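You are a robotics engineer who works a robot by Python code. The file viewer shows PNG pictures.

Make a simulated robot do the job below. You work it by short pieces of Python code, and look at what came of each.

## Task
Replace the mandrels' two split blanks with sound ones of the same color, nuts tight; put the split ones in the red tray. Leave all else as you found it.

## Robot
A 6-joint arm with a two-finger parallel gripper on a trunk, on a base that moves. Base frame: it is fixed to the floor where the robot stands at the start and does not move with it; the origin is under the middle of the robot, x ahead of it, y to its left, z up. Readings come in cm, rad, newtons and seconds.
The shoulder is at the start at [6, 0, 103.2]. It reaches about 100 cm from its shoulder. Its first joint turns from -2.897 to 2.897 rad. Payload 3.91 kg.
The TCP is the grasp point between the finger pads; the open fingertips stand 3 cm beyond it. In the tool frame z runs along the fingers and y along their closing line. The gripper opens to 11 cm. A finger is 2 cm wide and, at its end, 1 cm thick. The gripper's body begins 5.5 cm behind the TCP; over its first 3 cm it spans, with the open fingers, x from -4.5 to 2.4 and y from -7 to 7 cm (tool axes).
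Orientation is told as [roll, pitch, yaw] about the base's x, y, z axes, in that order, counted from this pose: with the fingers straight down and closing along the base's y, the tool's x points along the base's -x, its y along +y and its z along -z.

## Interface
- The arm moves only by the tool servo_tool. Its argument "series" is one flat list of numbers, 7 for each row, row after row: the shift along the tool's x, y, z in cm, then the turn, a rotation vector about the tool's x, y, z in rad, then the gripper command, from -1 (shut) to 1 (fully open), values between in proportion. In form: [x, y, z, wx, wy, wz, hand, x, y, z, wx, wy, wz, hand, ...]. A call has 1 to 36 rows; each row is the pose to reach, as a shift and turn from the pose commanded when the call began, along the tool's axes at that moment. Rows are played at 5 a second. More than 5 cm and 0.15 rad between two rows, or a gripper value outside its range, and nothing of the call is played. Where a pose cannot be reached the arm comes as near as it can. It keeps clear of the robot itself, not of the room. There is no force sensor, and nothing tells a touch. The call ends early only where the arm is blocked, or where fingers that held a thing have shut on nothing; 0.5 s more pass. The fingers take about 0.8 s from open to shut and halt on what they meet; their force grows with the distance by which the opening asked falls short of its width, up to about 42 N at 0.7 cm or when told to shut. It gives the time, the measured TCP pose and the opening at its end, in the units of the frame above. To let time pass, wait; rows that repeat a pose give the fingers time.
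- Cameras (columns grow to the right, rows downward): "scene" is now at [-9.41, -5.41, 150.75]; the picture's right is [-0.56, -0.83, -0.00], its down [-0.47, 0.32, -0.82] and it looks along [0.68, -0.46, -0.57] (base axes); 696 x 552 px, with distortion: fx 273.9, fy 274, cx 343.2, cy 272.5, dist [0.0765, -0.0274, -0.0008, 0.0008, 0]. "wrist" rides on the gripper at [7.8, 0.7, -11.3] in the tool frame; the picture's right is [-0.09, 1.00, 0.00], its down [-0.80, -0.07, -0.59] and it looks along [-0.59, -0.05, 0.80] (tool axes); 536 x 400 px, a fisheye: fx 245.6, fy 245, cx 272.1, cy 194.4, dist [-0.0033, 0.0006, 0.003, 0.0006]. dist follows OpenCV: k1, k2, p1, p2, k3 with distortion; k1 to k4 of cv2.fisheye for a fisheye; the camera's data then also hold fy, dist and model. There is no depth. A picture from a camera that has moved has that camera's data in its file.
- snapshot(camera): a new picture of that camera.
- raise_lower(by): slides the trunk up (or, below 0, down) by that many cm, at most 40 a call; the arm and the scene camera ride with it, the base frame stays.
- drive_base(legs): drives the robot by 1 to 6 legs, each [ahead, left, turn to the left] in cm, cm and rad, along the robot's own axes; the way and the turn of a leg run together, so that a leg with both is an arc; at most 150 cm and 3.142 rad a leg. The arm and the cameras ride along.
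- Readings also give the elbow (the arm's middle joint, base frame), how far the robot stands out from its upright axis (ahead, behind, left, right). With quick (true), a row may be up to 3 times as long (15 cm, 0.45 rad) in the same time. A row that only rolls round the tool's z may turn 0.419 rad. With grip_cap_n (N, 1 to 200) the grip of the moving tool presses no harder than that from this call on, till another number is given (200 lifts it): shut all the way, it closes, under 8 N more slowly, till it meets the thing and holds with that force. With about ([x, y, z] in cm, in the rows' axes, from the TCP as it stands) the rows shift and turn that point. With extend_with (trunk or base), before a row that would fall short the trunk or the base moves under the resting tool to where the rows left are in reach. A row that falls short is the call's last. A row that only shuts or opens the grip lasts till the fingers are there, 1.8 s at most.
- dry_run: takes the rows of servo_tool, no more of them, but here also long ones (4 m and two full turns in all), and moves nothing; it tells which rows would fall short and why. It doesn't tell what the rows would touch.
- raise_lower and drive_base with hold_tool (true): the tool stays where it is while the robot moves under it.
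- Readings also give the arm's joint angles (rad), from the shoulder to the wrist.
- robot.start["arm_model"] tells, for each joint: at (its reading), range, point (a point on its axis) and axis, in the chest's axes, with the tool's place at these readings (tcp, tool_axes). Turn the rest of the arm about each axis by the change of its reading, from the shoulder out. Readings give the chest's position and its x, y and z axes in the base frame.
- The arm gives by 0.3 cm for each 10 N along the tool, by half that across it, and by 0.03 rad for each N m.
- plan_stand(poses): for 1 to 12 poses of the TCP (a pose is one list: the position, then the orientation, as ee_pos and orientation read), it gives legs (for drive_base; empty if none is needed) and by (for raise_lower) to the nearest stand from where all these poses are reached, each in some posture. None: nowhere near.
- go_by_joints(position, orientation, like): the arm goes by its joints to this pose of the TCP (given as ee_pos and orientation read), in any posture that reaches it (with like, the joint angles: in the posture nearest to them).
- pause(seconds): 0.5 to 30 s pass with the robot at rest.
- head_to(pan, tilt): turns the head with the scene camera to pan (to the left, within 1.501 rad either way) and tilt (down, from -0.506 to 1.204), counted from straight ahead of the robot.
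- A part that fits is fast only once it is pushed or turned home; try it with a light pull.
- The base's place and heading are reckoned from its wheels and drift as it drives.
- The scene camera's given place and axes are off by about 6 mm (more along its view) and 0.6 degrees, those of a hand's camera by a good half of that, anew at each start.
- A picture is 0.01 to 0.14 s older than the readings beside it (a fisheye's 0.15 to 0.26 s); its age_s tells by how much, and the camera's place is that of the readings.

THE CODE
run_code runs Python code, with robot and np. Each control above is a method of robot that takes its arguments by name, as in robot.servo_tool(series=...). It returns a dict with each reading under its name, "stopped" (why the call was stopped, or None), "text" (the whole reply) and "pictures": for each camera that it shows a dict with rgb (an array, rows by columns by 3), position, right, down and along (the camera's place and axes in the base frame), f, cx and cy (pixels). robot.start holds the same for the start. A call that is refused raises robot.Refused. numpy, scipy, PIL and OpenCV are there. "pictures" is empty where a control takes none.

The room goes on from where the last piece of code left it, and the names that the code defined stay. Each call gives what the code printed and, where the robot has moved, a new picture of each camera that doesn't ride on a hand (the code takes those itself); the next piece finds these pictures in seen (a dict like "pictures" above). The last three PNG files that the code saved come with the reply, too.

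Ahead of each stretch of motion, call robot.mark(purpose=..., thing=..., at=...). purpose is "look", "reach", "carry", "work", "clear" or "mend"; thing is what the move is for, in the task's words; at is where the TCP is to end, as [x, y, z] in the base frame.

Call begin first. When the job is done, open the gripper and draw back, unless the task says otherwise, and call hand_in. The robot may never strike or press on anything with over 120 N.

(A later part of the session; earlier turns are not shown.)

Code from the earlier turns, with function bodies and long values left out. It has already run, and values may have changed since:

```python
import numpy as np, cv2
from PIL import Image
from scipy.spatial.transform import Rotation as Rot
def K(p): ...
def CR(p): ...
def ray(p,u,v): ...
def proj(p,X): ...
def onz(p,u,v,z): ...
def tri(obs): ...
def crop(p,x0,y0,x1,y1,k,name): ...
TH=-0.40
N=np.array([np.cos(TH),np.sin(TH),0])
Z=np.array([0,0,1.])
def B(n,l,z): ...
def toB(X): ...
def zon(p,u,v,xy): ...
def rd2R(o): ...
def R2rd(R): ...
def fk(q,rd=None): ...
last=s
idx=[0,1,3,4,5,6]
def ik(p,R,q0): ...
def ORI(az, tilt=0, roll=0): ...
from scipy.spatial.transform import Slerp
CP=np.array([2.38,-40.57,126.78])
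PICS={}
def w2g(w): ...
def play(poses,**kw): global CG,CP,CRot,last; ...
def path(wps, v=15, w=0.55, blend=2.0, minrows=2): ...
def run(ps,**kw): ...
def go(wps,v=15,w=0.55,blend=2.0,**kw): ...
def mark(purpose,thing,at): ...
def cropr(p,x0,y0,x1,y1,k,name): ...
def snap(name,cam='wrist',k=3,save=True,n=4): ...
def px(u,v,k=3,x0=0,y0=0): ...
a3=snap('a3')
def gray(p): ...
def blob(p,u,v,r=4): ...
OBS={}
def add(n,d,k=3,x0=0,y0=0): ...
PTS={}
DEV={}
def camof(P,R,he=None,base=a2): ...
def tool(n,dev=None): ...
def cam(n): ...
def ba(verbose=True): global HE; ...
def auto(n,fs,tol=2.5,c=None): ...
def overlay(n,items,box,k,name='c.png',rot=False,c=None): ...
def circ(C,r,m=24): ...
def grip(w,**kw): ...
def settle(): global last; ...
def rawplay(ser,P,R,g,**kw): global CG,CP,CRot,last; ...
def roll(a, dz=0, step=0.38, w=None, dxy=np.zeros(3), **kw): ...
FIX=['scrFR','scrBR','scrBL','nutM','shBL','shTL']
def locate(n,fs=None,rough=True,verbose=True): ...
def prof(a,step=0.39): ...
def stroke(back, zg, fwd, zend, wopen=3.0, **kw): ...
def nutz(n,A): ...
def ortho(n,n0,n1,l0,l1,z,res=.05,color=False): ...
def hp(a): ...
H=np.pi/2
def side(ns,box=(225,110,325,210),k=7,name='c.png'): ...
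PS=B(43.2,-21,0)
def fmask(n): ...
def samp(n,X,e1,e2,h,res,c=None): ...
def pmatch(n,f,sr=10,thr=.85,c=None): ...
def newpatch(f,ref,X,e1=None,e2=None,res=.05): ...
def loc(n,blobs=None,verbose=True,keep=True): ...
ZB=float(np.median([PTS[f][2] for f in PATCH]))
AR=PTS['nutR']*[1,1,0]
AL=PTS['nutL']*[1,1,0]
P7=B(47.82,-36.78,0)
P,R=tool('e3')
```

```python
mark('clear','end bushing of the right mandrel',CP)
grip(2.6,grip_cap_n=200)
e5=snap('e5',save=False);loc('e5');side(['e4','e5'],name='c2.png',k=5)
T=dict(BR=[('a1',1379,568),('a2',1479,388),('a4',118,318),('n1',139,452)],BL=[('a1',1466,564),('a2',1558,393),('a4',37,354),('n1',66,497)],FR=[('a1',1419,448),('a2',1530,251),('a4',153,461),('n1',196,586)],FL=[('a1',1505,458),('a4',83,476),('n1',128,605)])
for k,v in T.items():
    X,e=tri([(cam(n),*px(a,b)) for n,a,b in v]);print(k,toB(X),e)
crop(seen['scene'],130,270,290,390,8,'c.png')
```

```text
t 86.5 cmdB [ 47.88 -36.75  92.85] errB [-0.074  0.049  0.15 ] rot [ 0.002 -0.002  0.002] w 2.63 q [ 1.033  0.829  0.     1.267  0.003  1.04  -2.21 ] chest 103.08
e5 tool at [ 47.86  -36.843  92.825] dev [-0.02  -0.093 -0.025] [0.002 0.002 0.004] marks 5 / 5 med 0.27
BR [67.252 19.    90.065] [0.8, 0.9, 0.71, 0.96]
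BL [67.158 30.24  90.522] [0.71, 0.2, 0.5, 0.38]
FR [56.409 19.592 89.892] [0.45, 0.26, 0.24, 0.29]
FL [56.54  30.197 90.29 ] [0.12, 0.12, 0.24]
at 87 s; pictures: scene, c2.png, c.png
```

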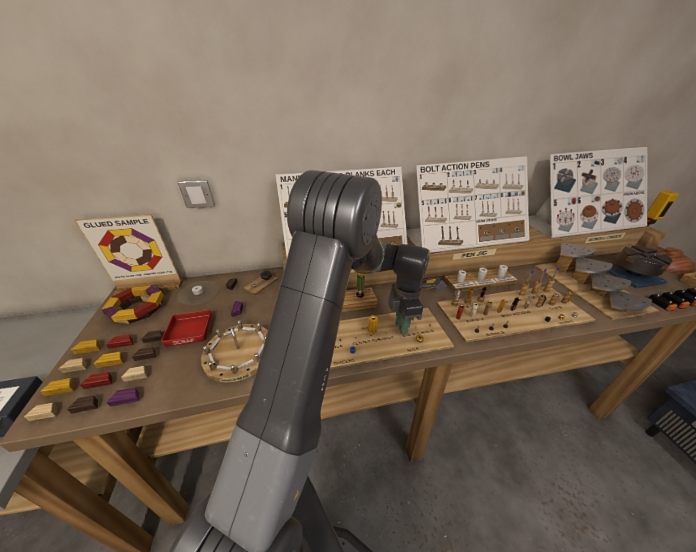

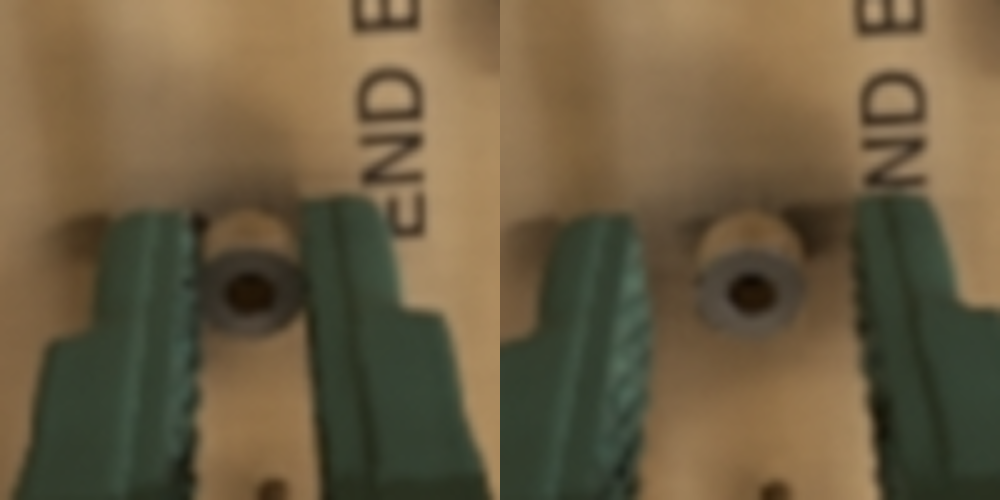

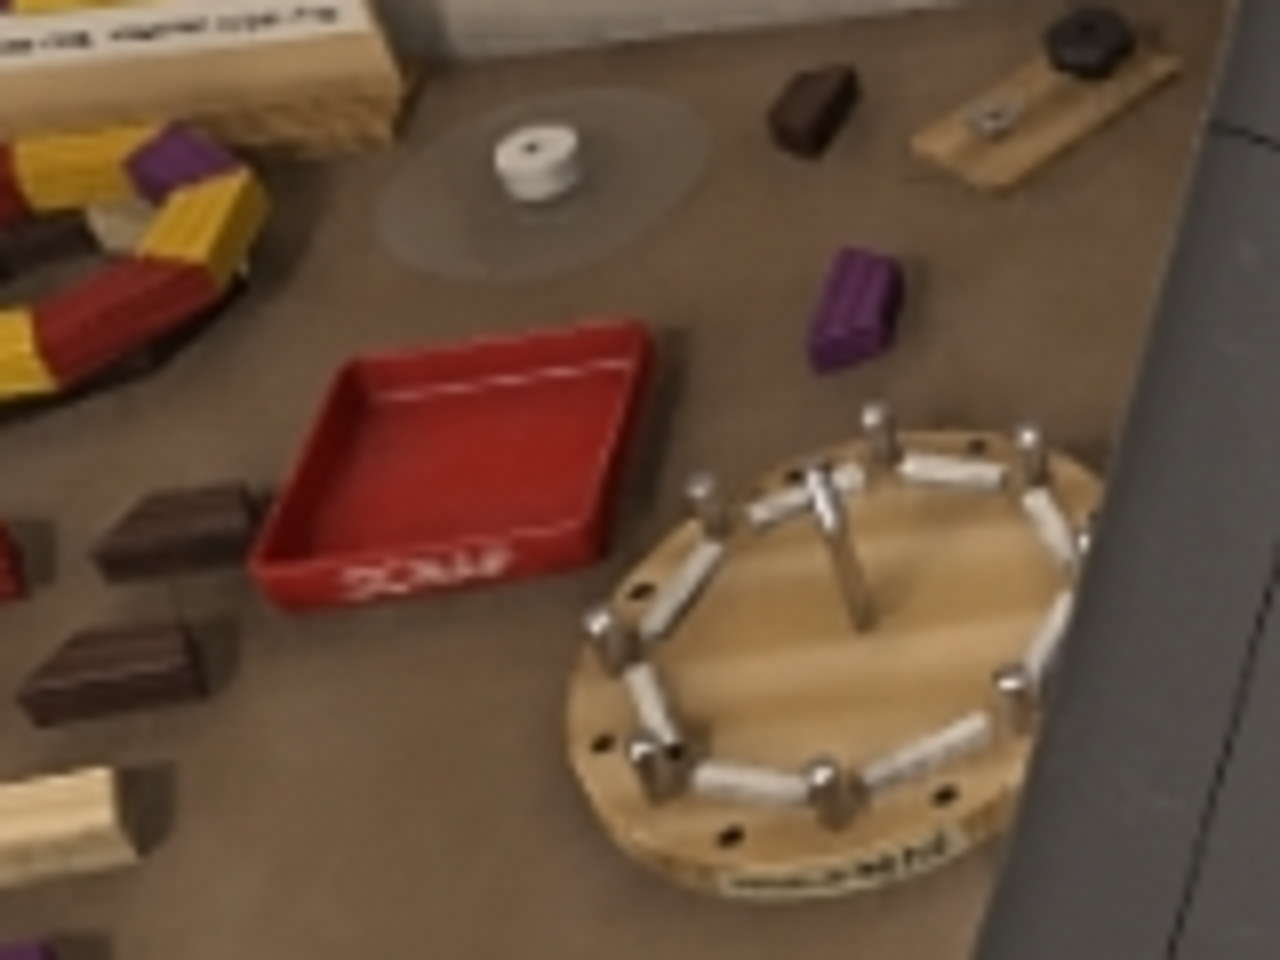

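```python
def check(ps,q=None,every=3):
    q=np.array(last['joint angles'] if q is None else q);mx=0
    for i,(p,R,g) in enumerate(ps):
        q2,e=ik(p,R,q);mx=max(mx,np.abs(q2-q).max());q=q2
        if i%every==0 or i==len(ps)-1: print(i,'tip',toB(p+R@[0,0,3]).round(1),'cam',toB(p+R@[7.9,.6,-11.3]).round(1),q[idx].round(2),round(e,2))
    print('rows',len(ps),'max joint step',round(mx,2));return q
def G(X,R,g=2.6): return X-g*R[:,2]
Ry=ORI(TH,.9)
ps=path([(CP+5*Z,None,None,10),(G(B(54,-31,103.5),ORI(TH,.6,.5)),ORI(TH,.6,.5),3.8),(G(AR+B(-4.5,0,103.6),Ry),Ry,None)],v=15,w=.7,blend=1.5)
q=check(ps)
print(ik(G(AR+114*Z,Ry),Ry,q))
Rt=ORI(TH-.1,.9-H)
print(ik(G(B(62,26.8,89.8),Rt),Rt,[0,1,0,.8,0,1.7,0]))
Rt2=ORI(TH-.1,.75-H)
print(ik(G(B(62,23.2,89.8),Rt2),Rt2,[0,1,0,.8,0,1.7,0]))
c=cam('e2')
for u,v in [(955,95),(1128,85),(972,262),(1140,252)]: print(toB(onz(c,*px(u-700,v,7,225,110),105.45)))
```

```text
0 tip [ 47.9 -36.8  90.3] cam [ 47.3 -44.6 104.6] [ 1.03  0.83  1.26  0.    1.06 -2.2 ] 0.0
3 tip [ 48.2 -36.5  95.2] cam [ 46.9 -44.5 109.3] [ 1.03  0.76  1.22  0.03  1.15 -2.17] 0.0
6 tip [ 50.3 -34.4  97.9] cam [ 43.7 -42.5 110.4] [ 1.06  0.69  1.24  0.22  1.09 -1.93] 0.0
9 tip [ 52.4 -32.5 100.6] cam [ 41.3 -38.8 110.8] [ 1.06  0.6   1.31  0.39  0.95 -1.67] 0.0
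12 tip [ 54.6 -30.8 103.2] cam [ 40.4 -33.8 110.5] [ 1.04  0.53  1.4   0.53  0.76 -1.41] 0.0
15 tip [ 58.2 -28.8 103.3] cam [ 42.3 -29.3 107.1] [ 1.04  0.54  1.43  0.86  0.64 -1.33] 0.0
17 tip [ 59.4 -28.2 103.4] cam [ 43.3 -27.6 106.1] [ 1.03  0.55  1.45  0.99  0.59 -1.33] 0.0
rows 18 max joint step 0.12
(array([ 0.952,  0.493,  0.   ,  1.243,  0.686,  0.707, -0.922]), np.float64(3.328758258752988e-14))
(array([0.002, 1.274, 0.   , 0.449, 0.333, 2.005, 0.548]), np.float64(4.498236393547303e-14))
(array([0.064, 1.344, 0.   , 0.355, 0.385, 2.177, 0.535]), np.float64(3.966564796304462e-14))
[ 64.539 -29.296 105.45 ]
[ 62.526 -29.253 105.45 ]
[ 64.562 -27.099 105.45 ]
[ 62.509 -27.065 105.45 ]
at 87 s; pictures: none, as the robot has not moved
```

```python
for az in (-.785,-1.2,-1.57):
    for t in (.9,.75):
        Rt=ORI(TH+az,t-H);print(az,t,ik(G(B(63,26,89.8),Rt),Rt,[0,1,0,.8,.5,1.5,.5])[0])
mark('reach','split yellow blank',G(AR+103.4*Z,Ry))
run(ps)
settle();y1=snap('y1',save=False);loc('y1')
Image.fromarray(y1['rgb']).resize((1608,1200),Image.BICUBIC).rotate(180).save('y1.png')
```

```text
-0.785 0.9 [0.123 1.122 0.    0.732 0.575 1.641 0.998]
-0.785 0.75 [0.161 1.184 0.    0.655 0.689 1.757 0.994]
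-1.2 0.9 [0.157 1.006 0.    0.962 0.686 1.338 1.221]
-1.2 0.75 [0.206 1.048 0.    0.931 0.816 1.416 1.152]
-1.57 0.9 [0.159 0.91  0.    1.155 0.772 1.044 1.419]
-1.57 0.75 [0.216 0.939 0.    1.157 0.942 1.095 1.275]
t 90.4 cmdB [ 57.028 -28.217 105.216] errB [0.036 0.1   0.004] rot [ 0.     0.005 -0.002] w 3.66 q [ 1.03   0.545  0.     1.454  0.983  0.585 -1.321] chest 103.08
y1 tool at [ 57.107 -28.184 105.251] dev [0.079 0.034 0.034] [ 0.001 -0.001 -0.003] marks 3 / 3 med 0.03
at 91 s; pictures: scene, y1.png
```

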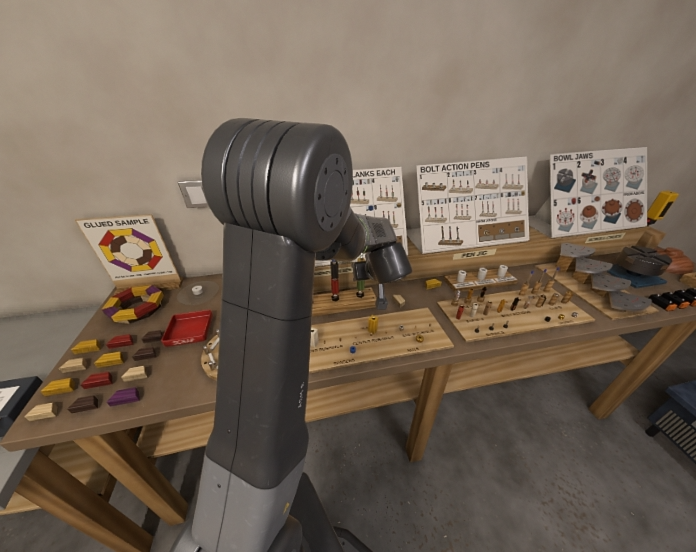

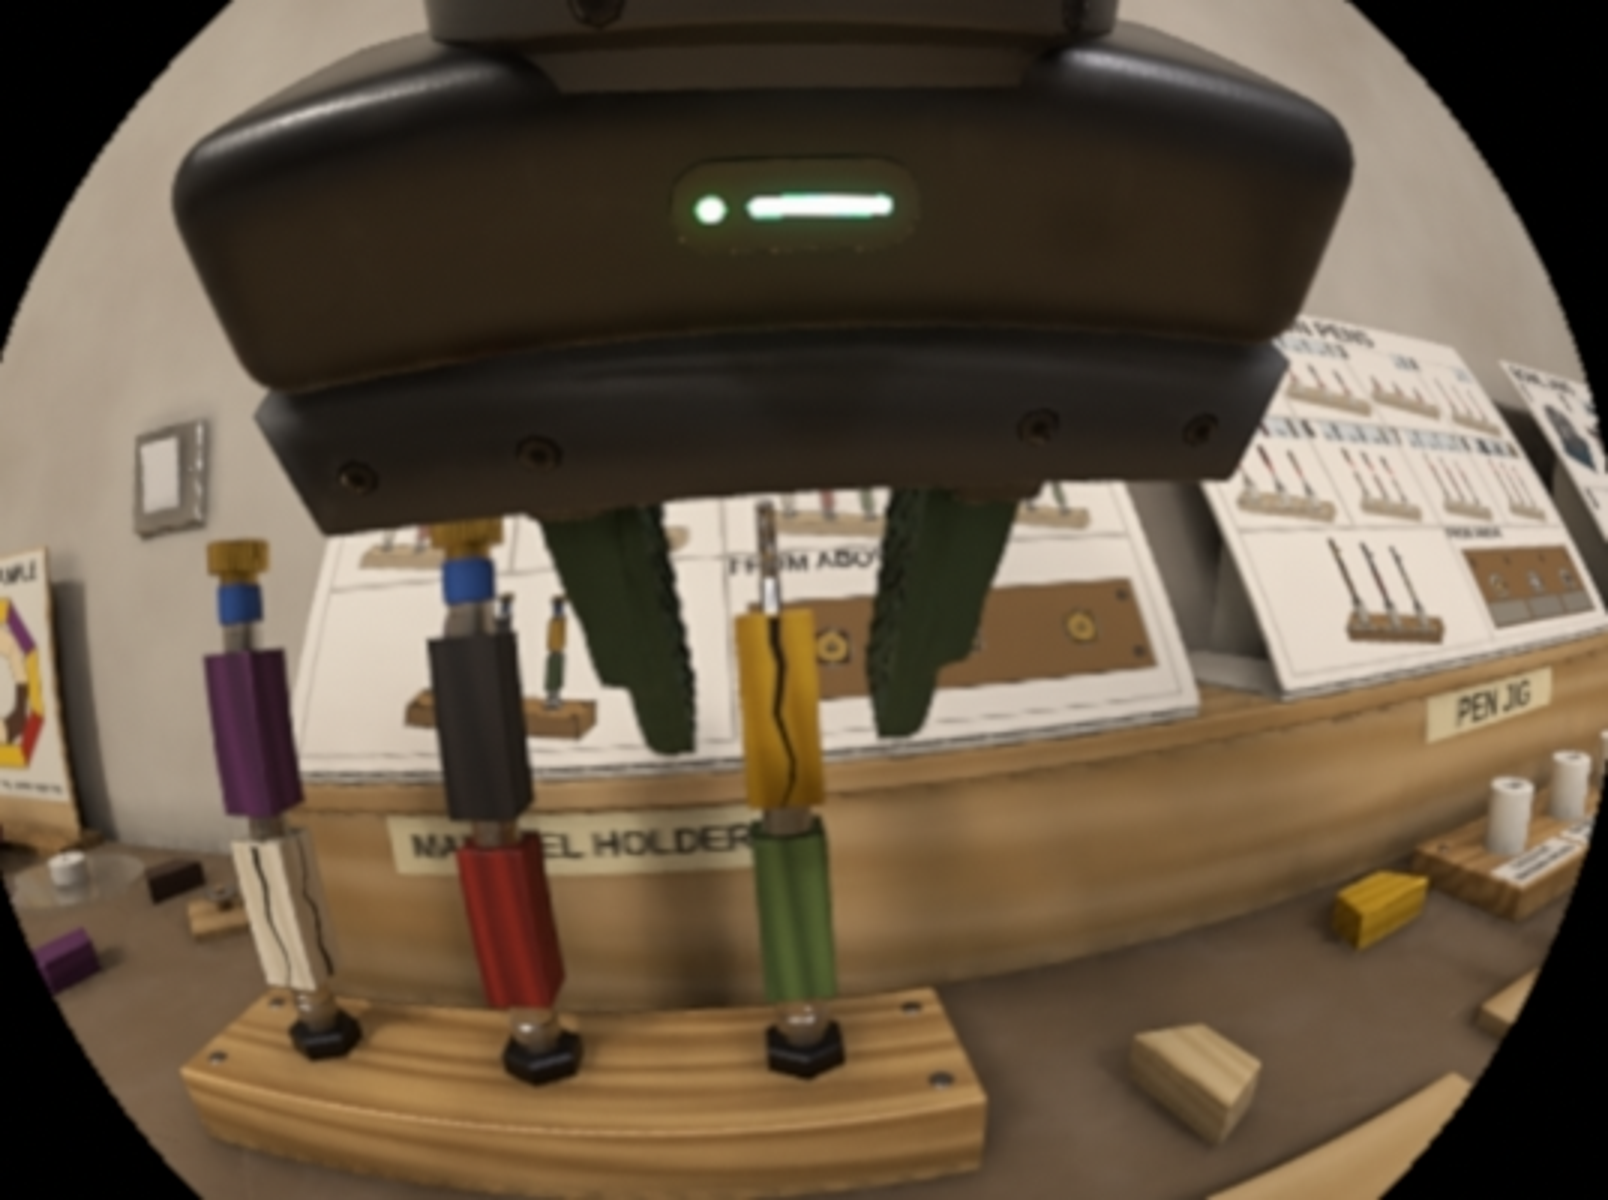

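```python
def rp(u,v,k=3): return px(536*k-1-u,400*k-1-v,k)
c=cam('y1')
for nm,A_,uv,r_ in [('rod top',AR,(765,503),.2),('y top',AR,(775,612),1),('y bot',AR,(786,807),1),('g top',AR,(790,837),1),('g bot',AR,(800,1001),1),
  ('L nut top',AL,(228,541),1.05),('L nut bot',AL,(228,581),1.05),('L sp bot',AL,(232,623),.8),('p top',AL,(229,653),1),('p bot',AL,(248,816),1),('w top',AL,(256,844),1),('w bot',AL,(290,988),1)]:
    print(nm,toB(zon(c,*rp(*uv),A_-N*r_)))
u,v=blob(y1,*rp(218,1057),3.5);OBS[('y1','scrFL')]=(u,v,.4)
go([(G(AR+103.3*Z,Ry),None,3.4)],v=6)
grip(0,grip_cap_n=25)
y2=snap('y2',save=False);loc('y2')
def sider(ns,box=(225,110,325,210),k=7,name='c.png'):
    x0,y0,x1,y1=box
    Image.fromarray(np.hstack([cv2.resize(PICS[n]['rgb'][y0:y1,x0:x1],None,fx=k,fy=k,interpolation=cv2.INTER_CUBIC)[::-1,::-1] for n in ns])).save(name)
sider(['y1','y2'],(215,30,335,240),5)
```

```text
rod top [ 63.364 -28.232 108.541]
y top [ 62.563 -28.27  105.568]
y bot [ 62.565 -28.189 100.307]
g top [ 62.564 -28.237  99.437]
g bot [ 62.566 -28.163  94.143]
L nut top [ 62.565 -11.372 108.998]
L nut bot [ 62.539 -11.34  107.748]
L sp bot [ 62.721 -11.261 106.44 ]
p top [ 62.488 -11.221 105.517]
p bot [ 62.409 -11.129 100.336]
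w top [ 62.462 -11.191  99.387]
w bot [ 62.389 -11.106  94.194]
t 92.4 cmdB [ 61.528 -28.217 104.916] errB [ 0.049 -0.045  0.054] rot [-0.001 -0.003 -0.001] w 3.4 q [ 0.976  0.614  0.     1.356  0.935  0.559 -1.239] chest 103.08
t 93.7 cmdB [ 61.528 -28.217 104.916] errB [-0.235 -0.067 -0.006] rot [0.002 0.001 0.   ] w 2.04 q [ 0.976  0.616  0.     1.353  0.932  0.562 -1.234] chest 103.08
y2 tool at [ 61.616 -28.24  104.979] dev [ 0.088 -0.022  0.063] [ 0.002 -0.001 -0.005] marks 3 / 3 med 0.09
at 94 s; pictures: scene, c.png
```

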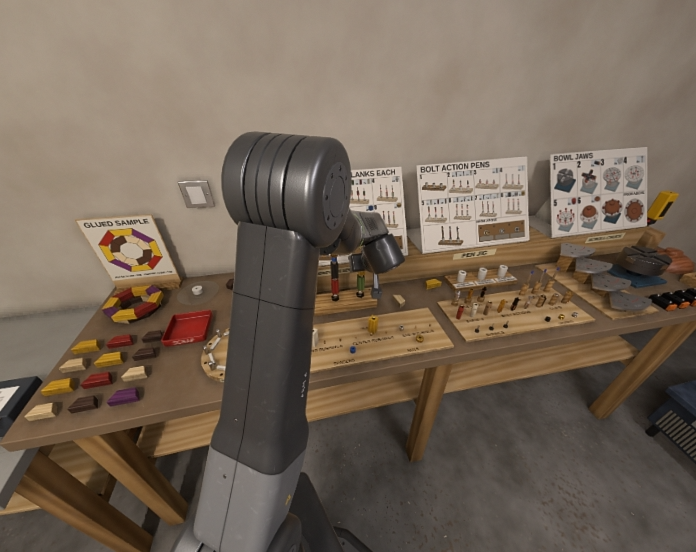

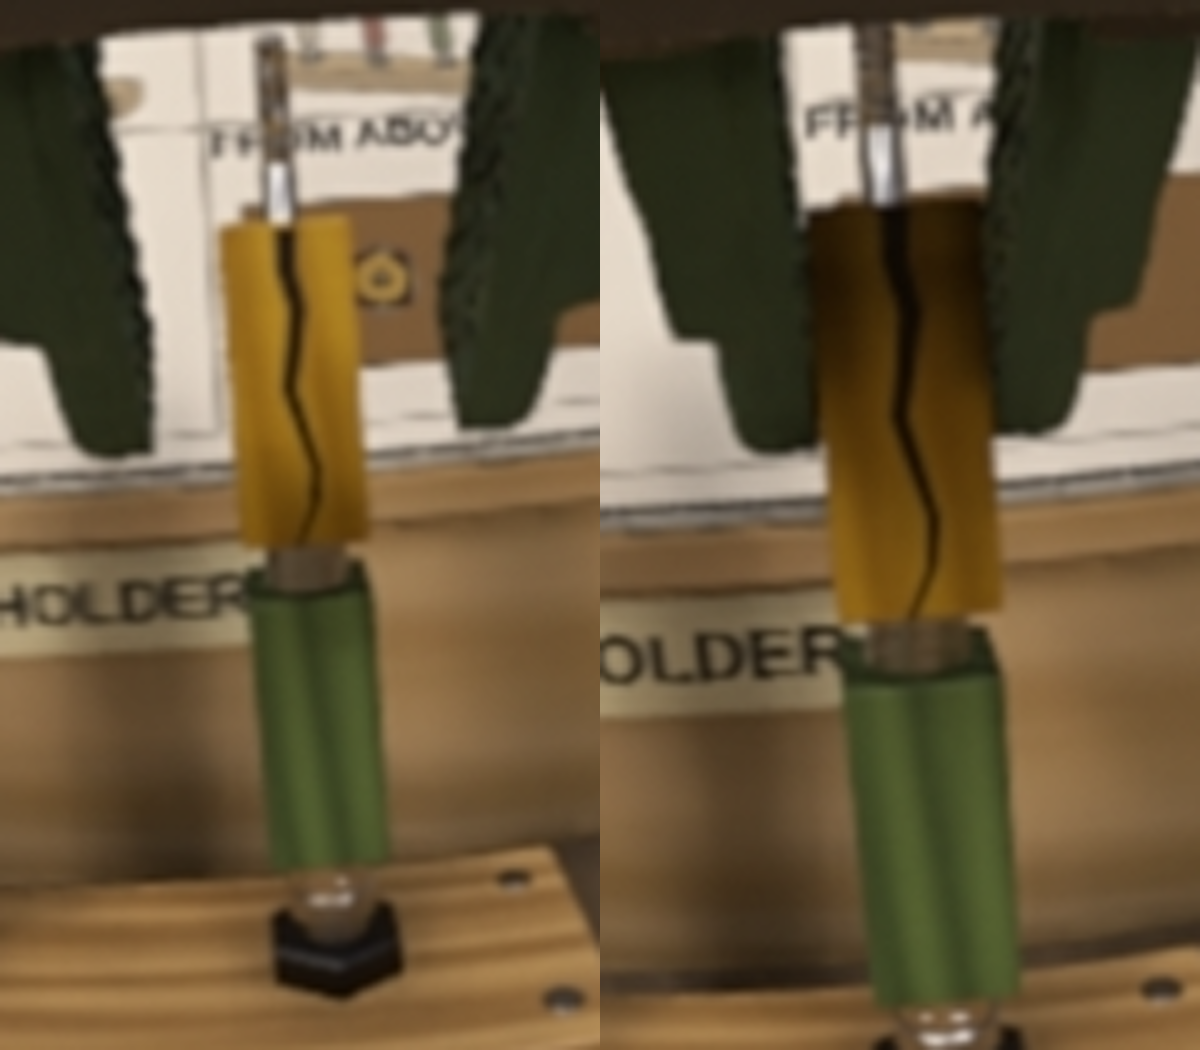

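```python
Rt=ORI(TH-.785,.9-H);TC=B(61.9,25.0,0);dd=Rt[:,1]*np.sign(Rt[:,1]@N);print(toB(dd))
T1=TC+1.9*dd
mark('carry','split yellow blank',G(T1+89.8*Z,Rt))
go([(CP+7.2*Z,None,None)],v=7)
y3=snap('y3',save=False);loc('y3')
sider(['y3'],(190,20,360,240),5)
```

```text
[0.707 0.707 0.   ]
t 95.6 cmdB [ 61.528 -28.217 112.116] errB [-0.062  0.115  0.144] rot [ 0.001  0.001 -0.001] w 2.04 q [ 0.958  0.525  0.     1.29   0.752  0.653 -1.011] chest 103.08
y3 too few marks []
at 96 s; pictures: scene, c.png
```

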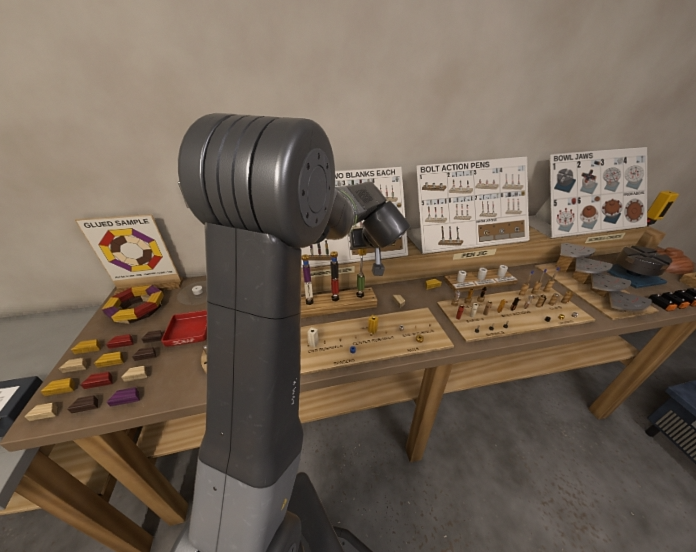

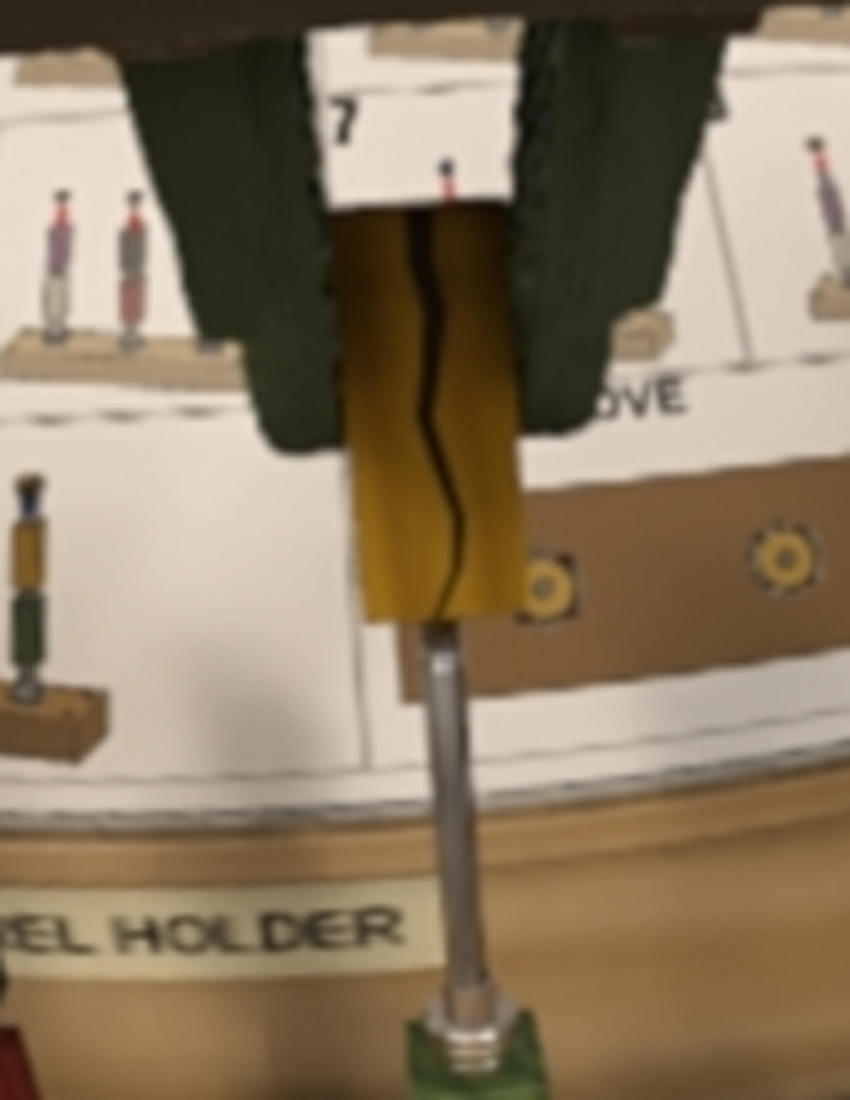

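```python
def mid(Ra,Rb,f): return Slerp([0,1],Rot.from_matrix([Ra,Rb]))(f).as_matrix()
Ra,Rb=mid(Ry,Rt,.42),mid(Ry,Rt,.9)
ps=path([(G(AR+114.8*Z,Ry),Ry,None,8),(G(B(58,-6,115),Ra),Ra,None),(G(T1+B(-1,-3,101),Rb),Rb,None),(G(T1+94*Z,Rt),Rt,None,14)],v=20,w=.65,blend=1.5)
check(ps,every=4)
run(ps)
t1=snap('t1',save=False)
P,R=tool('t1');X=P+2.6*R[:,2]
sq=lambda n0,n1,l0,l1,z:np.array([B(a,b,z) for a in np.arange(n0,n1+.01,.5) for b in (l0,l1)]+[B(a,b,z) for b in np.arange(l0,l1+.01,.5) for a in (n0,n1)])
overlay('t1',[sq(56.4,67.4,19.5,30.5,90.4),circ(T1+88.7*Z,.3)],(100,0,450,240),4)
```

```text
0 tip [ 63.9 -28.2 110.6] cam [ 47.8 -27.6 113.3] [ 0.96  0.52  1.28  0.75  0.66 -1.  ] 0.0
4 tip [ 62.7 -23.7 114.5] cam [ 47.2 -22.4 119.3] [ 0.84  0.43  1.28  0.45  0.76 -0.59] 0.0
8 tip [ 58.8  -8.4 114.6] cam [ 46.9  -6.2 125.6] [0.52 0.37 1.28 0.1  1.16 0.16] 0.0
12 tip [ 59.7   5.7 108.9] cam [ 52.7   7.5 123.6] [0.29 0.55 1.13 0.17 1.42 0.57] 0.0
16 tip [ 61.6  19.7 102.4] cam [ 60.1  19.9 118.6] [0.15 0.83 0.88 0.39 1.63 0.89] 0.0
20 tip [63.  26.3 94.3] cam [ 65.1  24.9 110.4] [0.12 1.06 0.7  0.57 1.7  1.04] 0.0
21 tip [63.1 26.5 93.7] cam [ 65.4  25.  109.8] [0.12 1.08 0.7  0.58 1.71 1.04] 0.0
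rows 22 max joint step 0.26
t 100.5 cmdB [64.386 25.202 96.037] errB [-0.053  0.055  0.073] rot [ 0.002 -0.     0.003] w 2.04 q [0.119 1.072 0.    0.709 0.581 1.702 1.037] chest 103.15
at 100 s; pictures: scene, c.png
```

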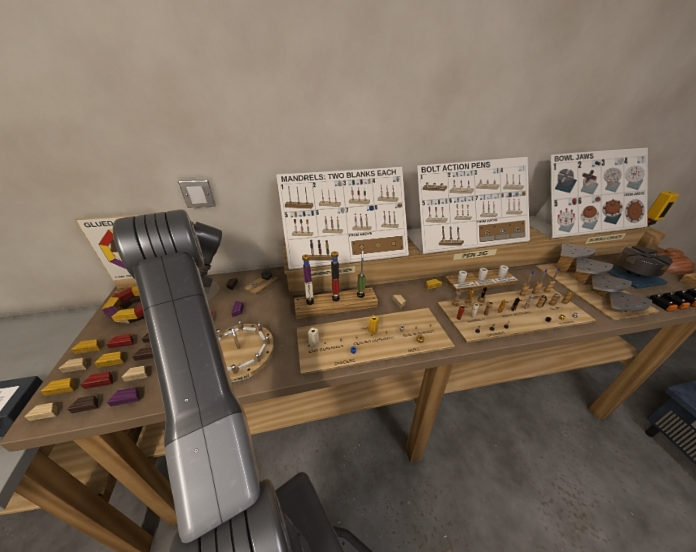

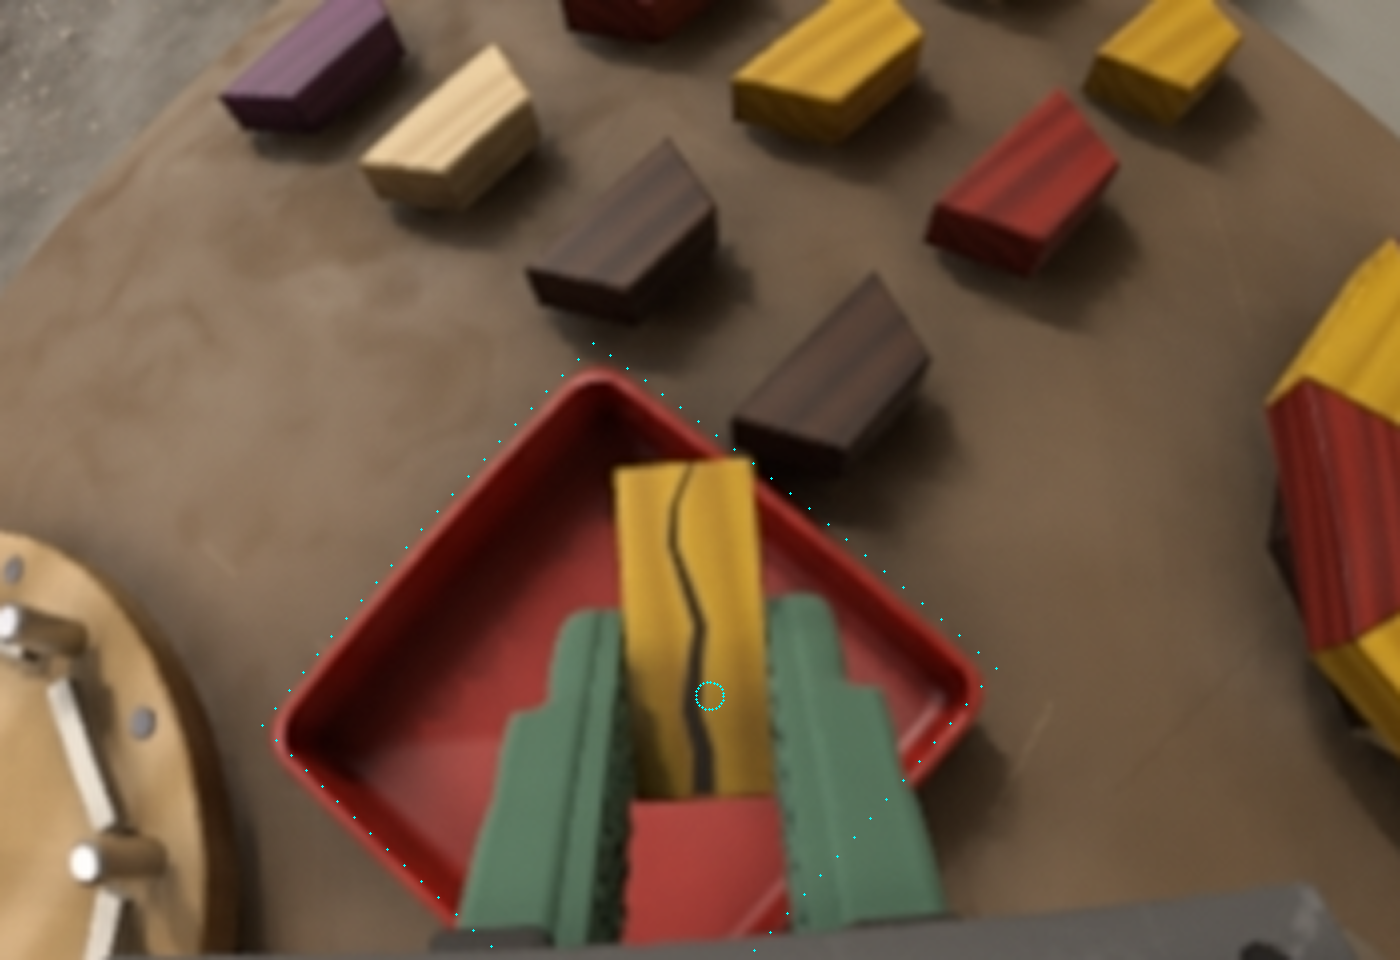

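```python
TC=B(62.1,24.65,0);T1=TC+1.75*dd
go([(G(T1+91*Z,Rt),None,None),(G(T1+89.7*Z,Rt),None,None,3)],v=7,blend=.5)
t2=snap('t2',save=False)
mark('clear','split yellow blank',CP)
grip(2.8,grip_cap_n=200)
t3=snap('t3',save=False);side(['t2','t3'],(160,50,390,240),3)
# spare blanks' yaw from the close pictures
c=cam('s5');cs=[toB(onz(c,*px(*uv),94.35)) for uv in [(342,143),(440,213),(377,331),(285,254)]];print(np.array(cs),np.mean(cs,0))
print([np.degrees(np.arctan2(*(cs[(i+1)%4]-cs[i])[[1,0]]))%90 for i in range(4)])
Image.fromarray(np.vstack([np.hstack([ortho(n,46.8,51.8,-30.9,-25.9,94.33,.0125,True) for n in ['a2','s5','a3']]),np.hstack([ortho(n,45.6,50.6,-13.1,-8.1,94.33,.0125,True)[:400,:400] for n in ['a1','a2','b4']])])).save('c2.png')
```

```text
t 102.2 cmdB [64.48  24.746 91.737] errB [-0.025  0.041  0.073] rot [ 0.002 -0.     0.003] w 2.04 q [0.126 1.124 0.    0.728 0.576 1.642 0.993] chest 103.15
t 102.9 cmdB [64.48  24.746 91.737] errB [-0.018  0.077  0.093] rot [ 0.002 -0.     0.003] w 2.83 q [0.124 1.124 0.    0.726 0.576 1.644 0.993] chest 103.15
[[ 49.143 -29.827  94.35 ]
 [ 47.822 -28.382  94.35 ]
 [ 49.367 -26.941  94.35 ]
 [ 50.67  -28.545  94.35 ]] [ 49.251 -28.424  94.35 ]
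[np.float64(42.43607752420553), np.float64(43.016159555483554), np.float64(39.09482357820786), np.float64(40.040194912642704)]
at 103 s; pictures: scene, c.png, c2.png
```

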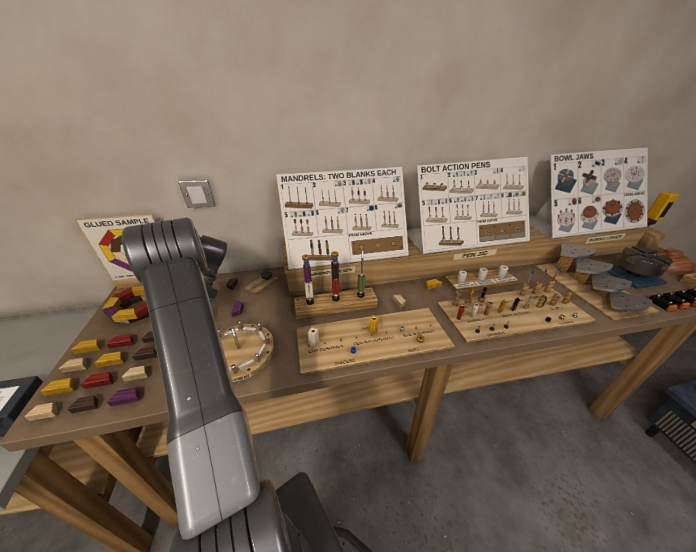

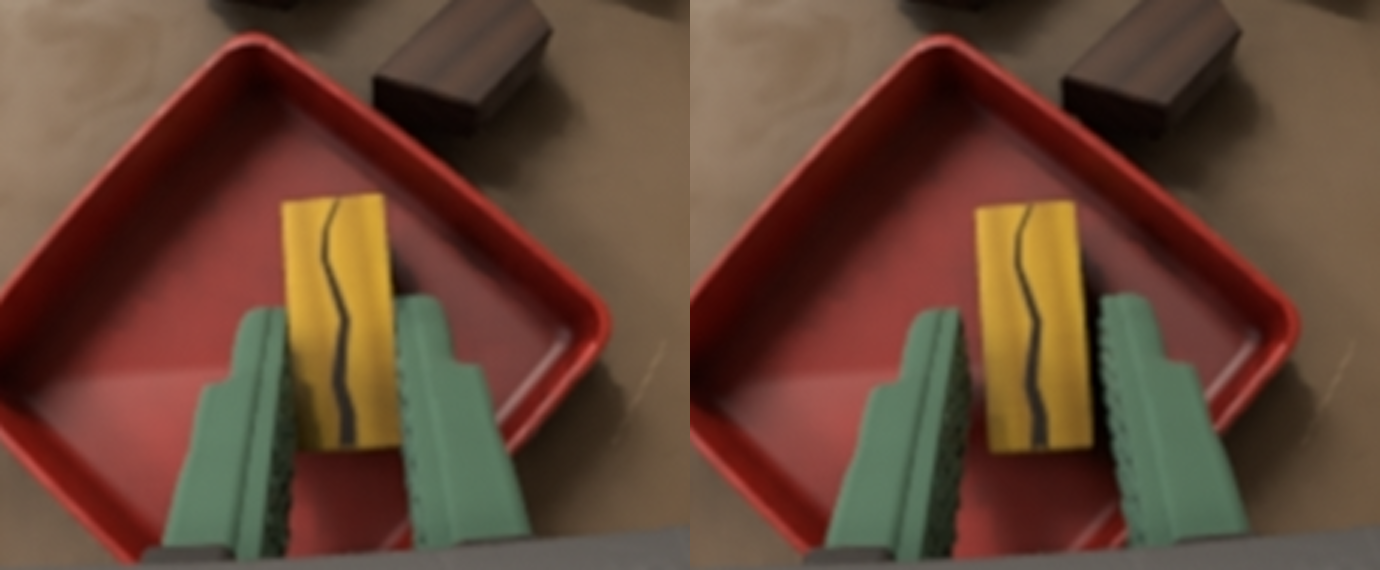

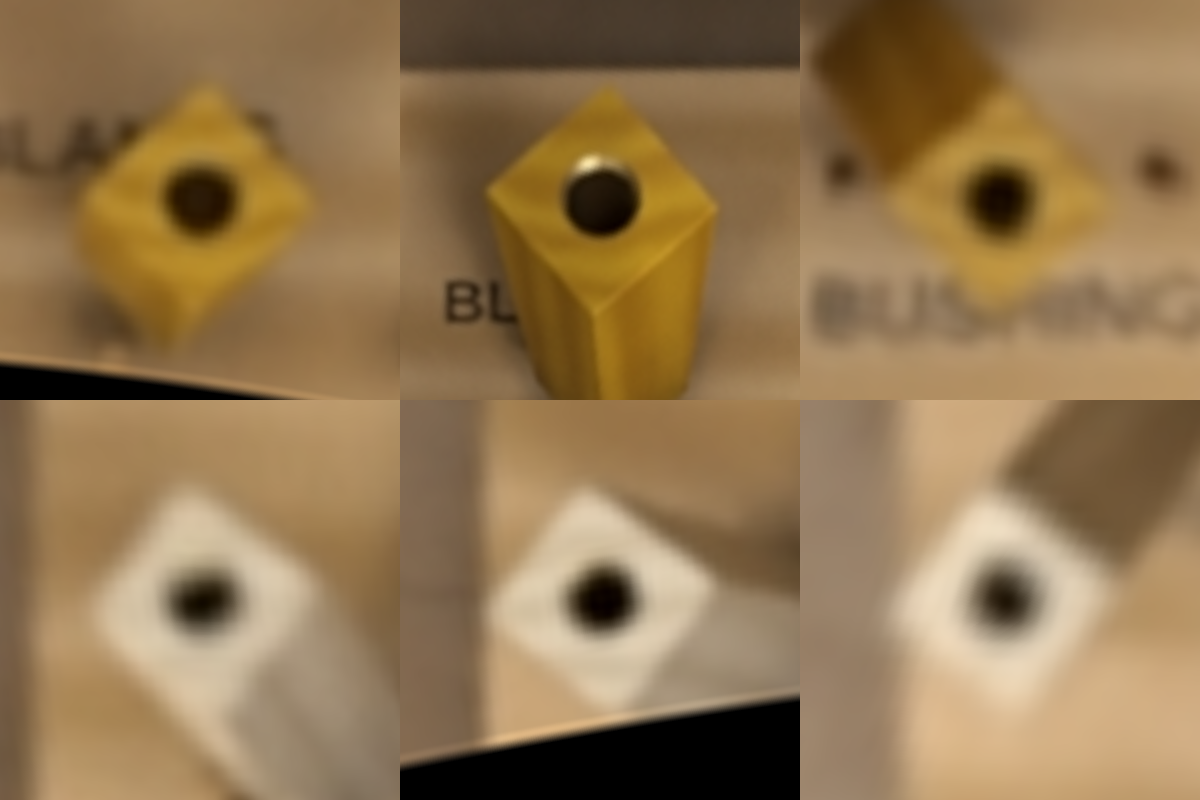

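```python
PY=B(49.27,-28.42,0);Rv=ORI(TH,0,.719)
mark('reach','sound yellow blank',PY+94.95*Z)
ps=path([(CP+6*Z,None,None,10),(B(55,6,108),mid(Rt,Rv,.55),3.8),(B(50,-22,105),mid(Rt,Rv,.95),None),(PY+101*Z,Rv,None),(PY+98.7*Z,Rv,None,7)],v=20,w=.65,blend=1.8)
check(ps,every=4);run(ps)
y4=snap('y4',save=False);loc('y4',FIX+['yel','wh'])
def box(C,R,h,top=0,a=1.0):
    t=np.linspace(-1,1,7);e=[[a*x,a*y,z] for z in (top,top+h) for s_ in (-1,1) for k in t for x,y in ((k,s_),(s_,k))]
    return C+np.array(e)@R.T
P,R=tool('y4')
overlay('y4',[box(P,R,5.2,P[2]-94.35)],(215,70,335,200),7)
```

```text
0 tip [63.2 26.1 89.9] cam [ 65.5  24.6 106. ] [0.13 1.12 0.73 0.58 1.65 1.  ] 0.0
4 tip [61.9 23.4 96.7] cam [ 63.5  22.2 112.9] [0.14 1.   0.76 0.52 1.74 0.92] 0.0
8 tip [ 56.7  12.1 102.2] cam [ 55.   11.  118.5] [0.21 0.75 1.03 0.27 1.7  0.36] 0.0
12 tip [ 53.   -1.2 104.3] cam [ 48.7  -3.4 119.9] [ 0.38  0.58  1.26  0.08  1.54 -0.21] 0.0
16 tip [ 50.7 -16.7 102.6] cam [ 44.9 -20.4 117.4] [ 0.66  0.54  1.36 -0.01  1.33 -0.8 ] 0.0
20 tip [ 49.3 -28.4  97.1] cam [ 42.9 -33.2 111.4] [ 0.9   0.66  1.35  0.    1.14 -1.22] 0.0
22 tip [ 49.3 -28.4  95.7] cam [ 42.9 -33.2 110. ] [ 0.9   0.67  1.36  0.    1.1  -1.22] 0.0
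rows 23 max joint step 0.16
t 107.8 cmdB [ 49.27 -28.42  98.7 ] errB [-0.054 -0.139 -0.07 ] rot [-0.003  0.     0.002] w 3.85 q [ 0.89   0.672  0.     1.367 -0.002  1.1   -1.21 ] chest 103.14
y4 tool at [ 49.205 -28.497  98.821] dev [-0.065 -0.077  0.121] [-0.001  0.002  0.001] marks 21 / 21 med 0.16
at 108 s; pictures: scene, c.png
```

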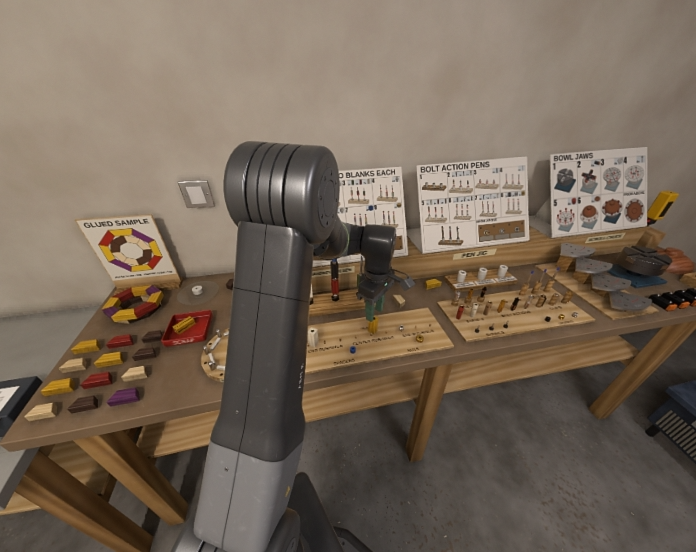

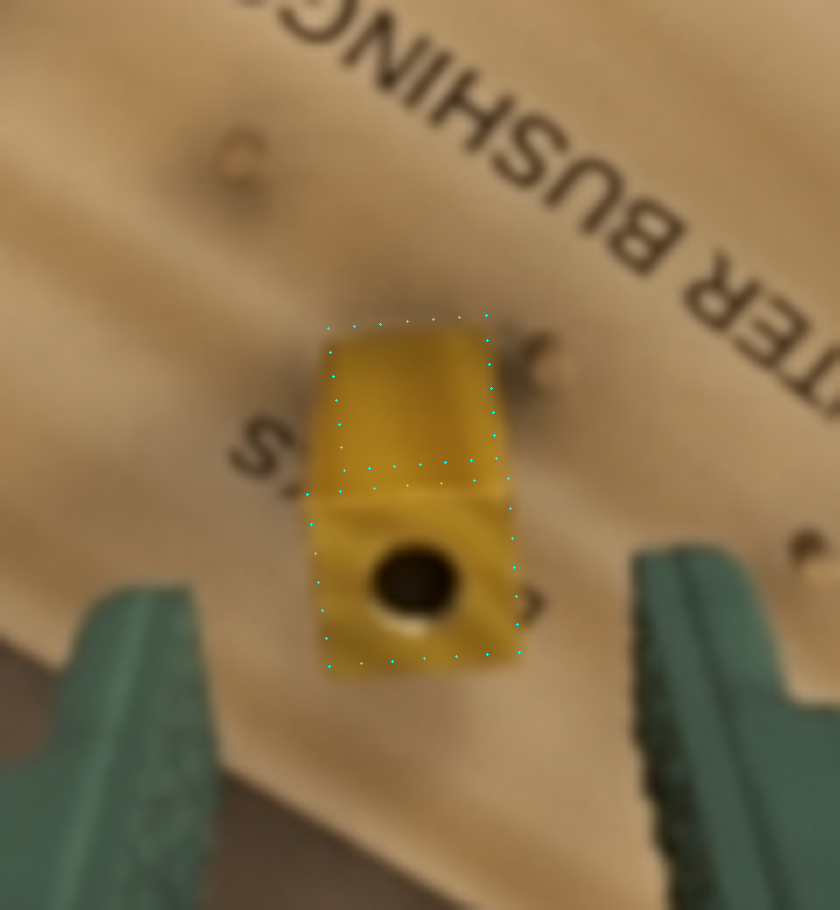

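```python
go([(PY+B(.04,.04,94.9),None,3.3)],v=6)
grip(0,grip_cap_n=25)
y5=snap('y5',save=False);loc('y5',FIX+['wh'])
Rh=ORI(TH,0,H)
mark('carry','sound yellow blank',AR+106.1*Z)
go([(CP+5*Z,None,None,10),(B(56,-28.4,112.5),ORI(TH,0,1.35),None),(AR+B(-2,0,116),Rh,None,14),(AR+115.7*Z,Rh,None,7),(AR+115*Z,Rh,None,3)],v=18,blend=1.2)
settle();y6=snap('y6',save=False);loc('y6',FIX+['wh'])
P,R=tool('y5');print('top in hand',P[2]-94.37,R.T@(onz(cam('y5'),*blob(y5,275,186,10),94.37)-P))
top=P[2]-94.37
P,R=tool('y6')
overlay('y6',[box(P,R,5.2,top),circ(AR+108.55*Z,.31,12),circ(AR+100.3*Z,.7)],(215,80,335,220),7)
```

```text
t 109.4 cmdB [ 49.31 -28.38  94.9 ] errB [-0.006 -0.    -0.07 ] rot [0.    0.003 0.003] w 3.45 q [ 0.888  0.73   0.     1.395 -0.002  1.018 -1.208] chest 103.14
t 110.9 cmdB [ 49.31 -28.38  94.9 ] errB [0.053 0.014 0.02 ] rot [0.001 0.001 0.003] w 2.05 q [ 0.888  0.728  0.     1.395  0.     1.019 -1.21 ] chest 103.14
y5 tool at [ 49.313 -28.434  94.846] dev [ 0.003 -0.054 -0.054] [-0.    -0.002  0.001] marks 16 / 16 med 0.13
t 115.3 cmdB [ 63.565 -28.217 115.   ] errB [0.125 0.067 0.02 ] rot [-0.002 -0.003 -0.005] w 2.05 q [ 0.784  0.836  0.     0.599 -0.002  1.702 -1.951] chest 103.14
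y6 tool at [ 63.587 -28.286 115.013] dev [ 0.022 -0.068  0.013] [-0.002 -0.001 -0.005] marks 25 / 25 med 0.1
top in hand 0.4761907208552003 [0.032 0.02  0.476]
at 116 s; pictures: scene, c.png
```

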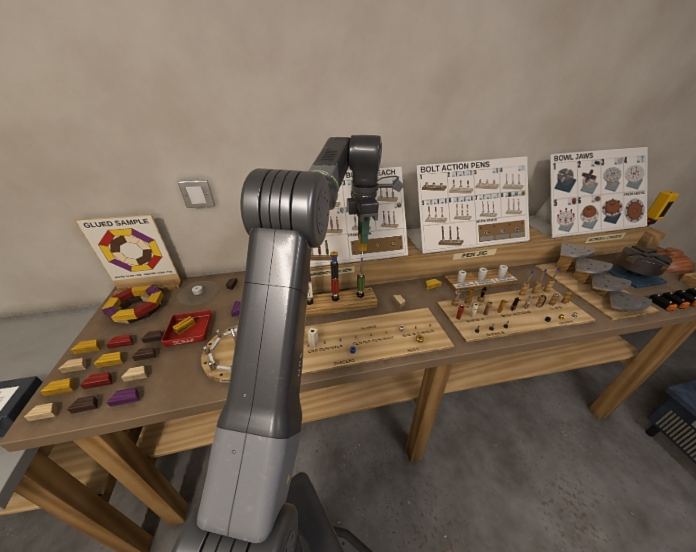

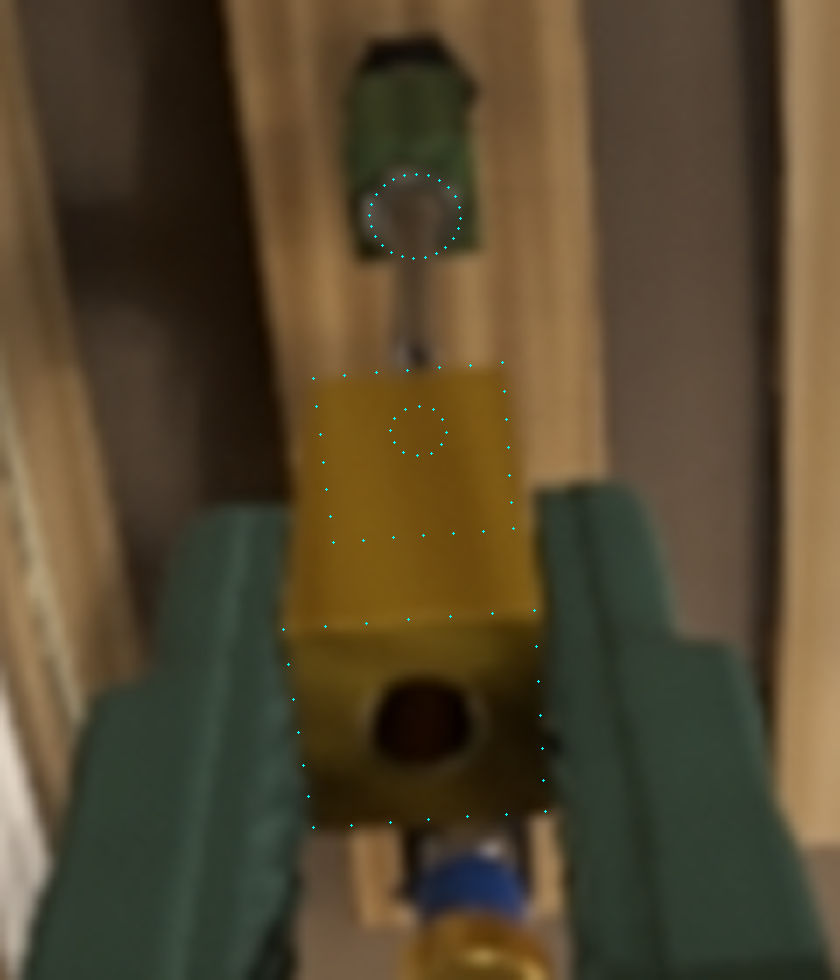

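```python
o=B(-.01,.04,0)
go([(AR+o+113.5*Z,None,None)],v=3.5)
y7=snap('y7',save=False);loc('y7',FIX+['wh'])
if DEV['y7'][2]<.3:
    go([(AR+o/2+107.2*Z,None,None),(AR+105.9*Z,None,None,2.5)],v=7,blend=.4)
    y8=snap('y8',save=False);loc('y8',FIX+['wh'])
    P,R=tool('y8');print('top z',P[2]-top)
    overlay('y8',[box(P,R,5.2,top),circ(AR+108.55*Z,.31,12)],(215,100,335,230),7)
```

```text
t 117.0 cmdB [ 63.555 -28.177 113.5  ] errB [-0.054  0.012  0.   ] rot [-0.002 -0.001 -0.005] w 2.05 q [ 0.784  0.838  0.     0.637 -0.002  1.663 -1.95 ] chest 103.19
y7 tool at [ 63.591 -28.141 113.72 ] dev [0.036 0.037 0.22 ] [-0.003 -0.    -0.005] marks 25 / 25 med 0.08
t 119.2 cmdB [ 63.565 -28.217 105.9  ] errB [-0.085  0.076  0.22 ] rot [-0.002 -0.003 -0.005] w 2.05 q [ 0.784  0.866  0.     0.794 -0.002  1.477 -1.95 ] chest 103.2
y8 tool at [ 63.656 -28.228 106.145] dev [ 0.092 -0.011  0.245] [-0.002 -0.001 -0.005] marks 24 / 24 med 0.09
top z 105.66844695338945
at 119 s; pictures: scene, c.png
```

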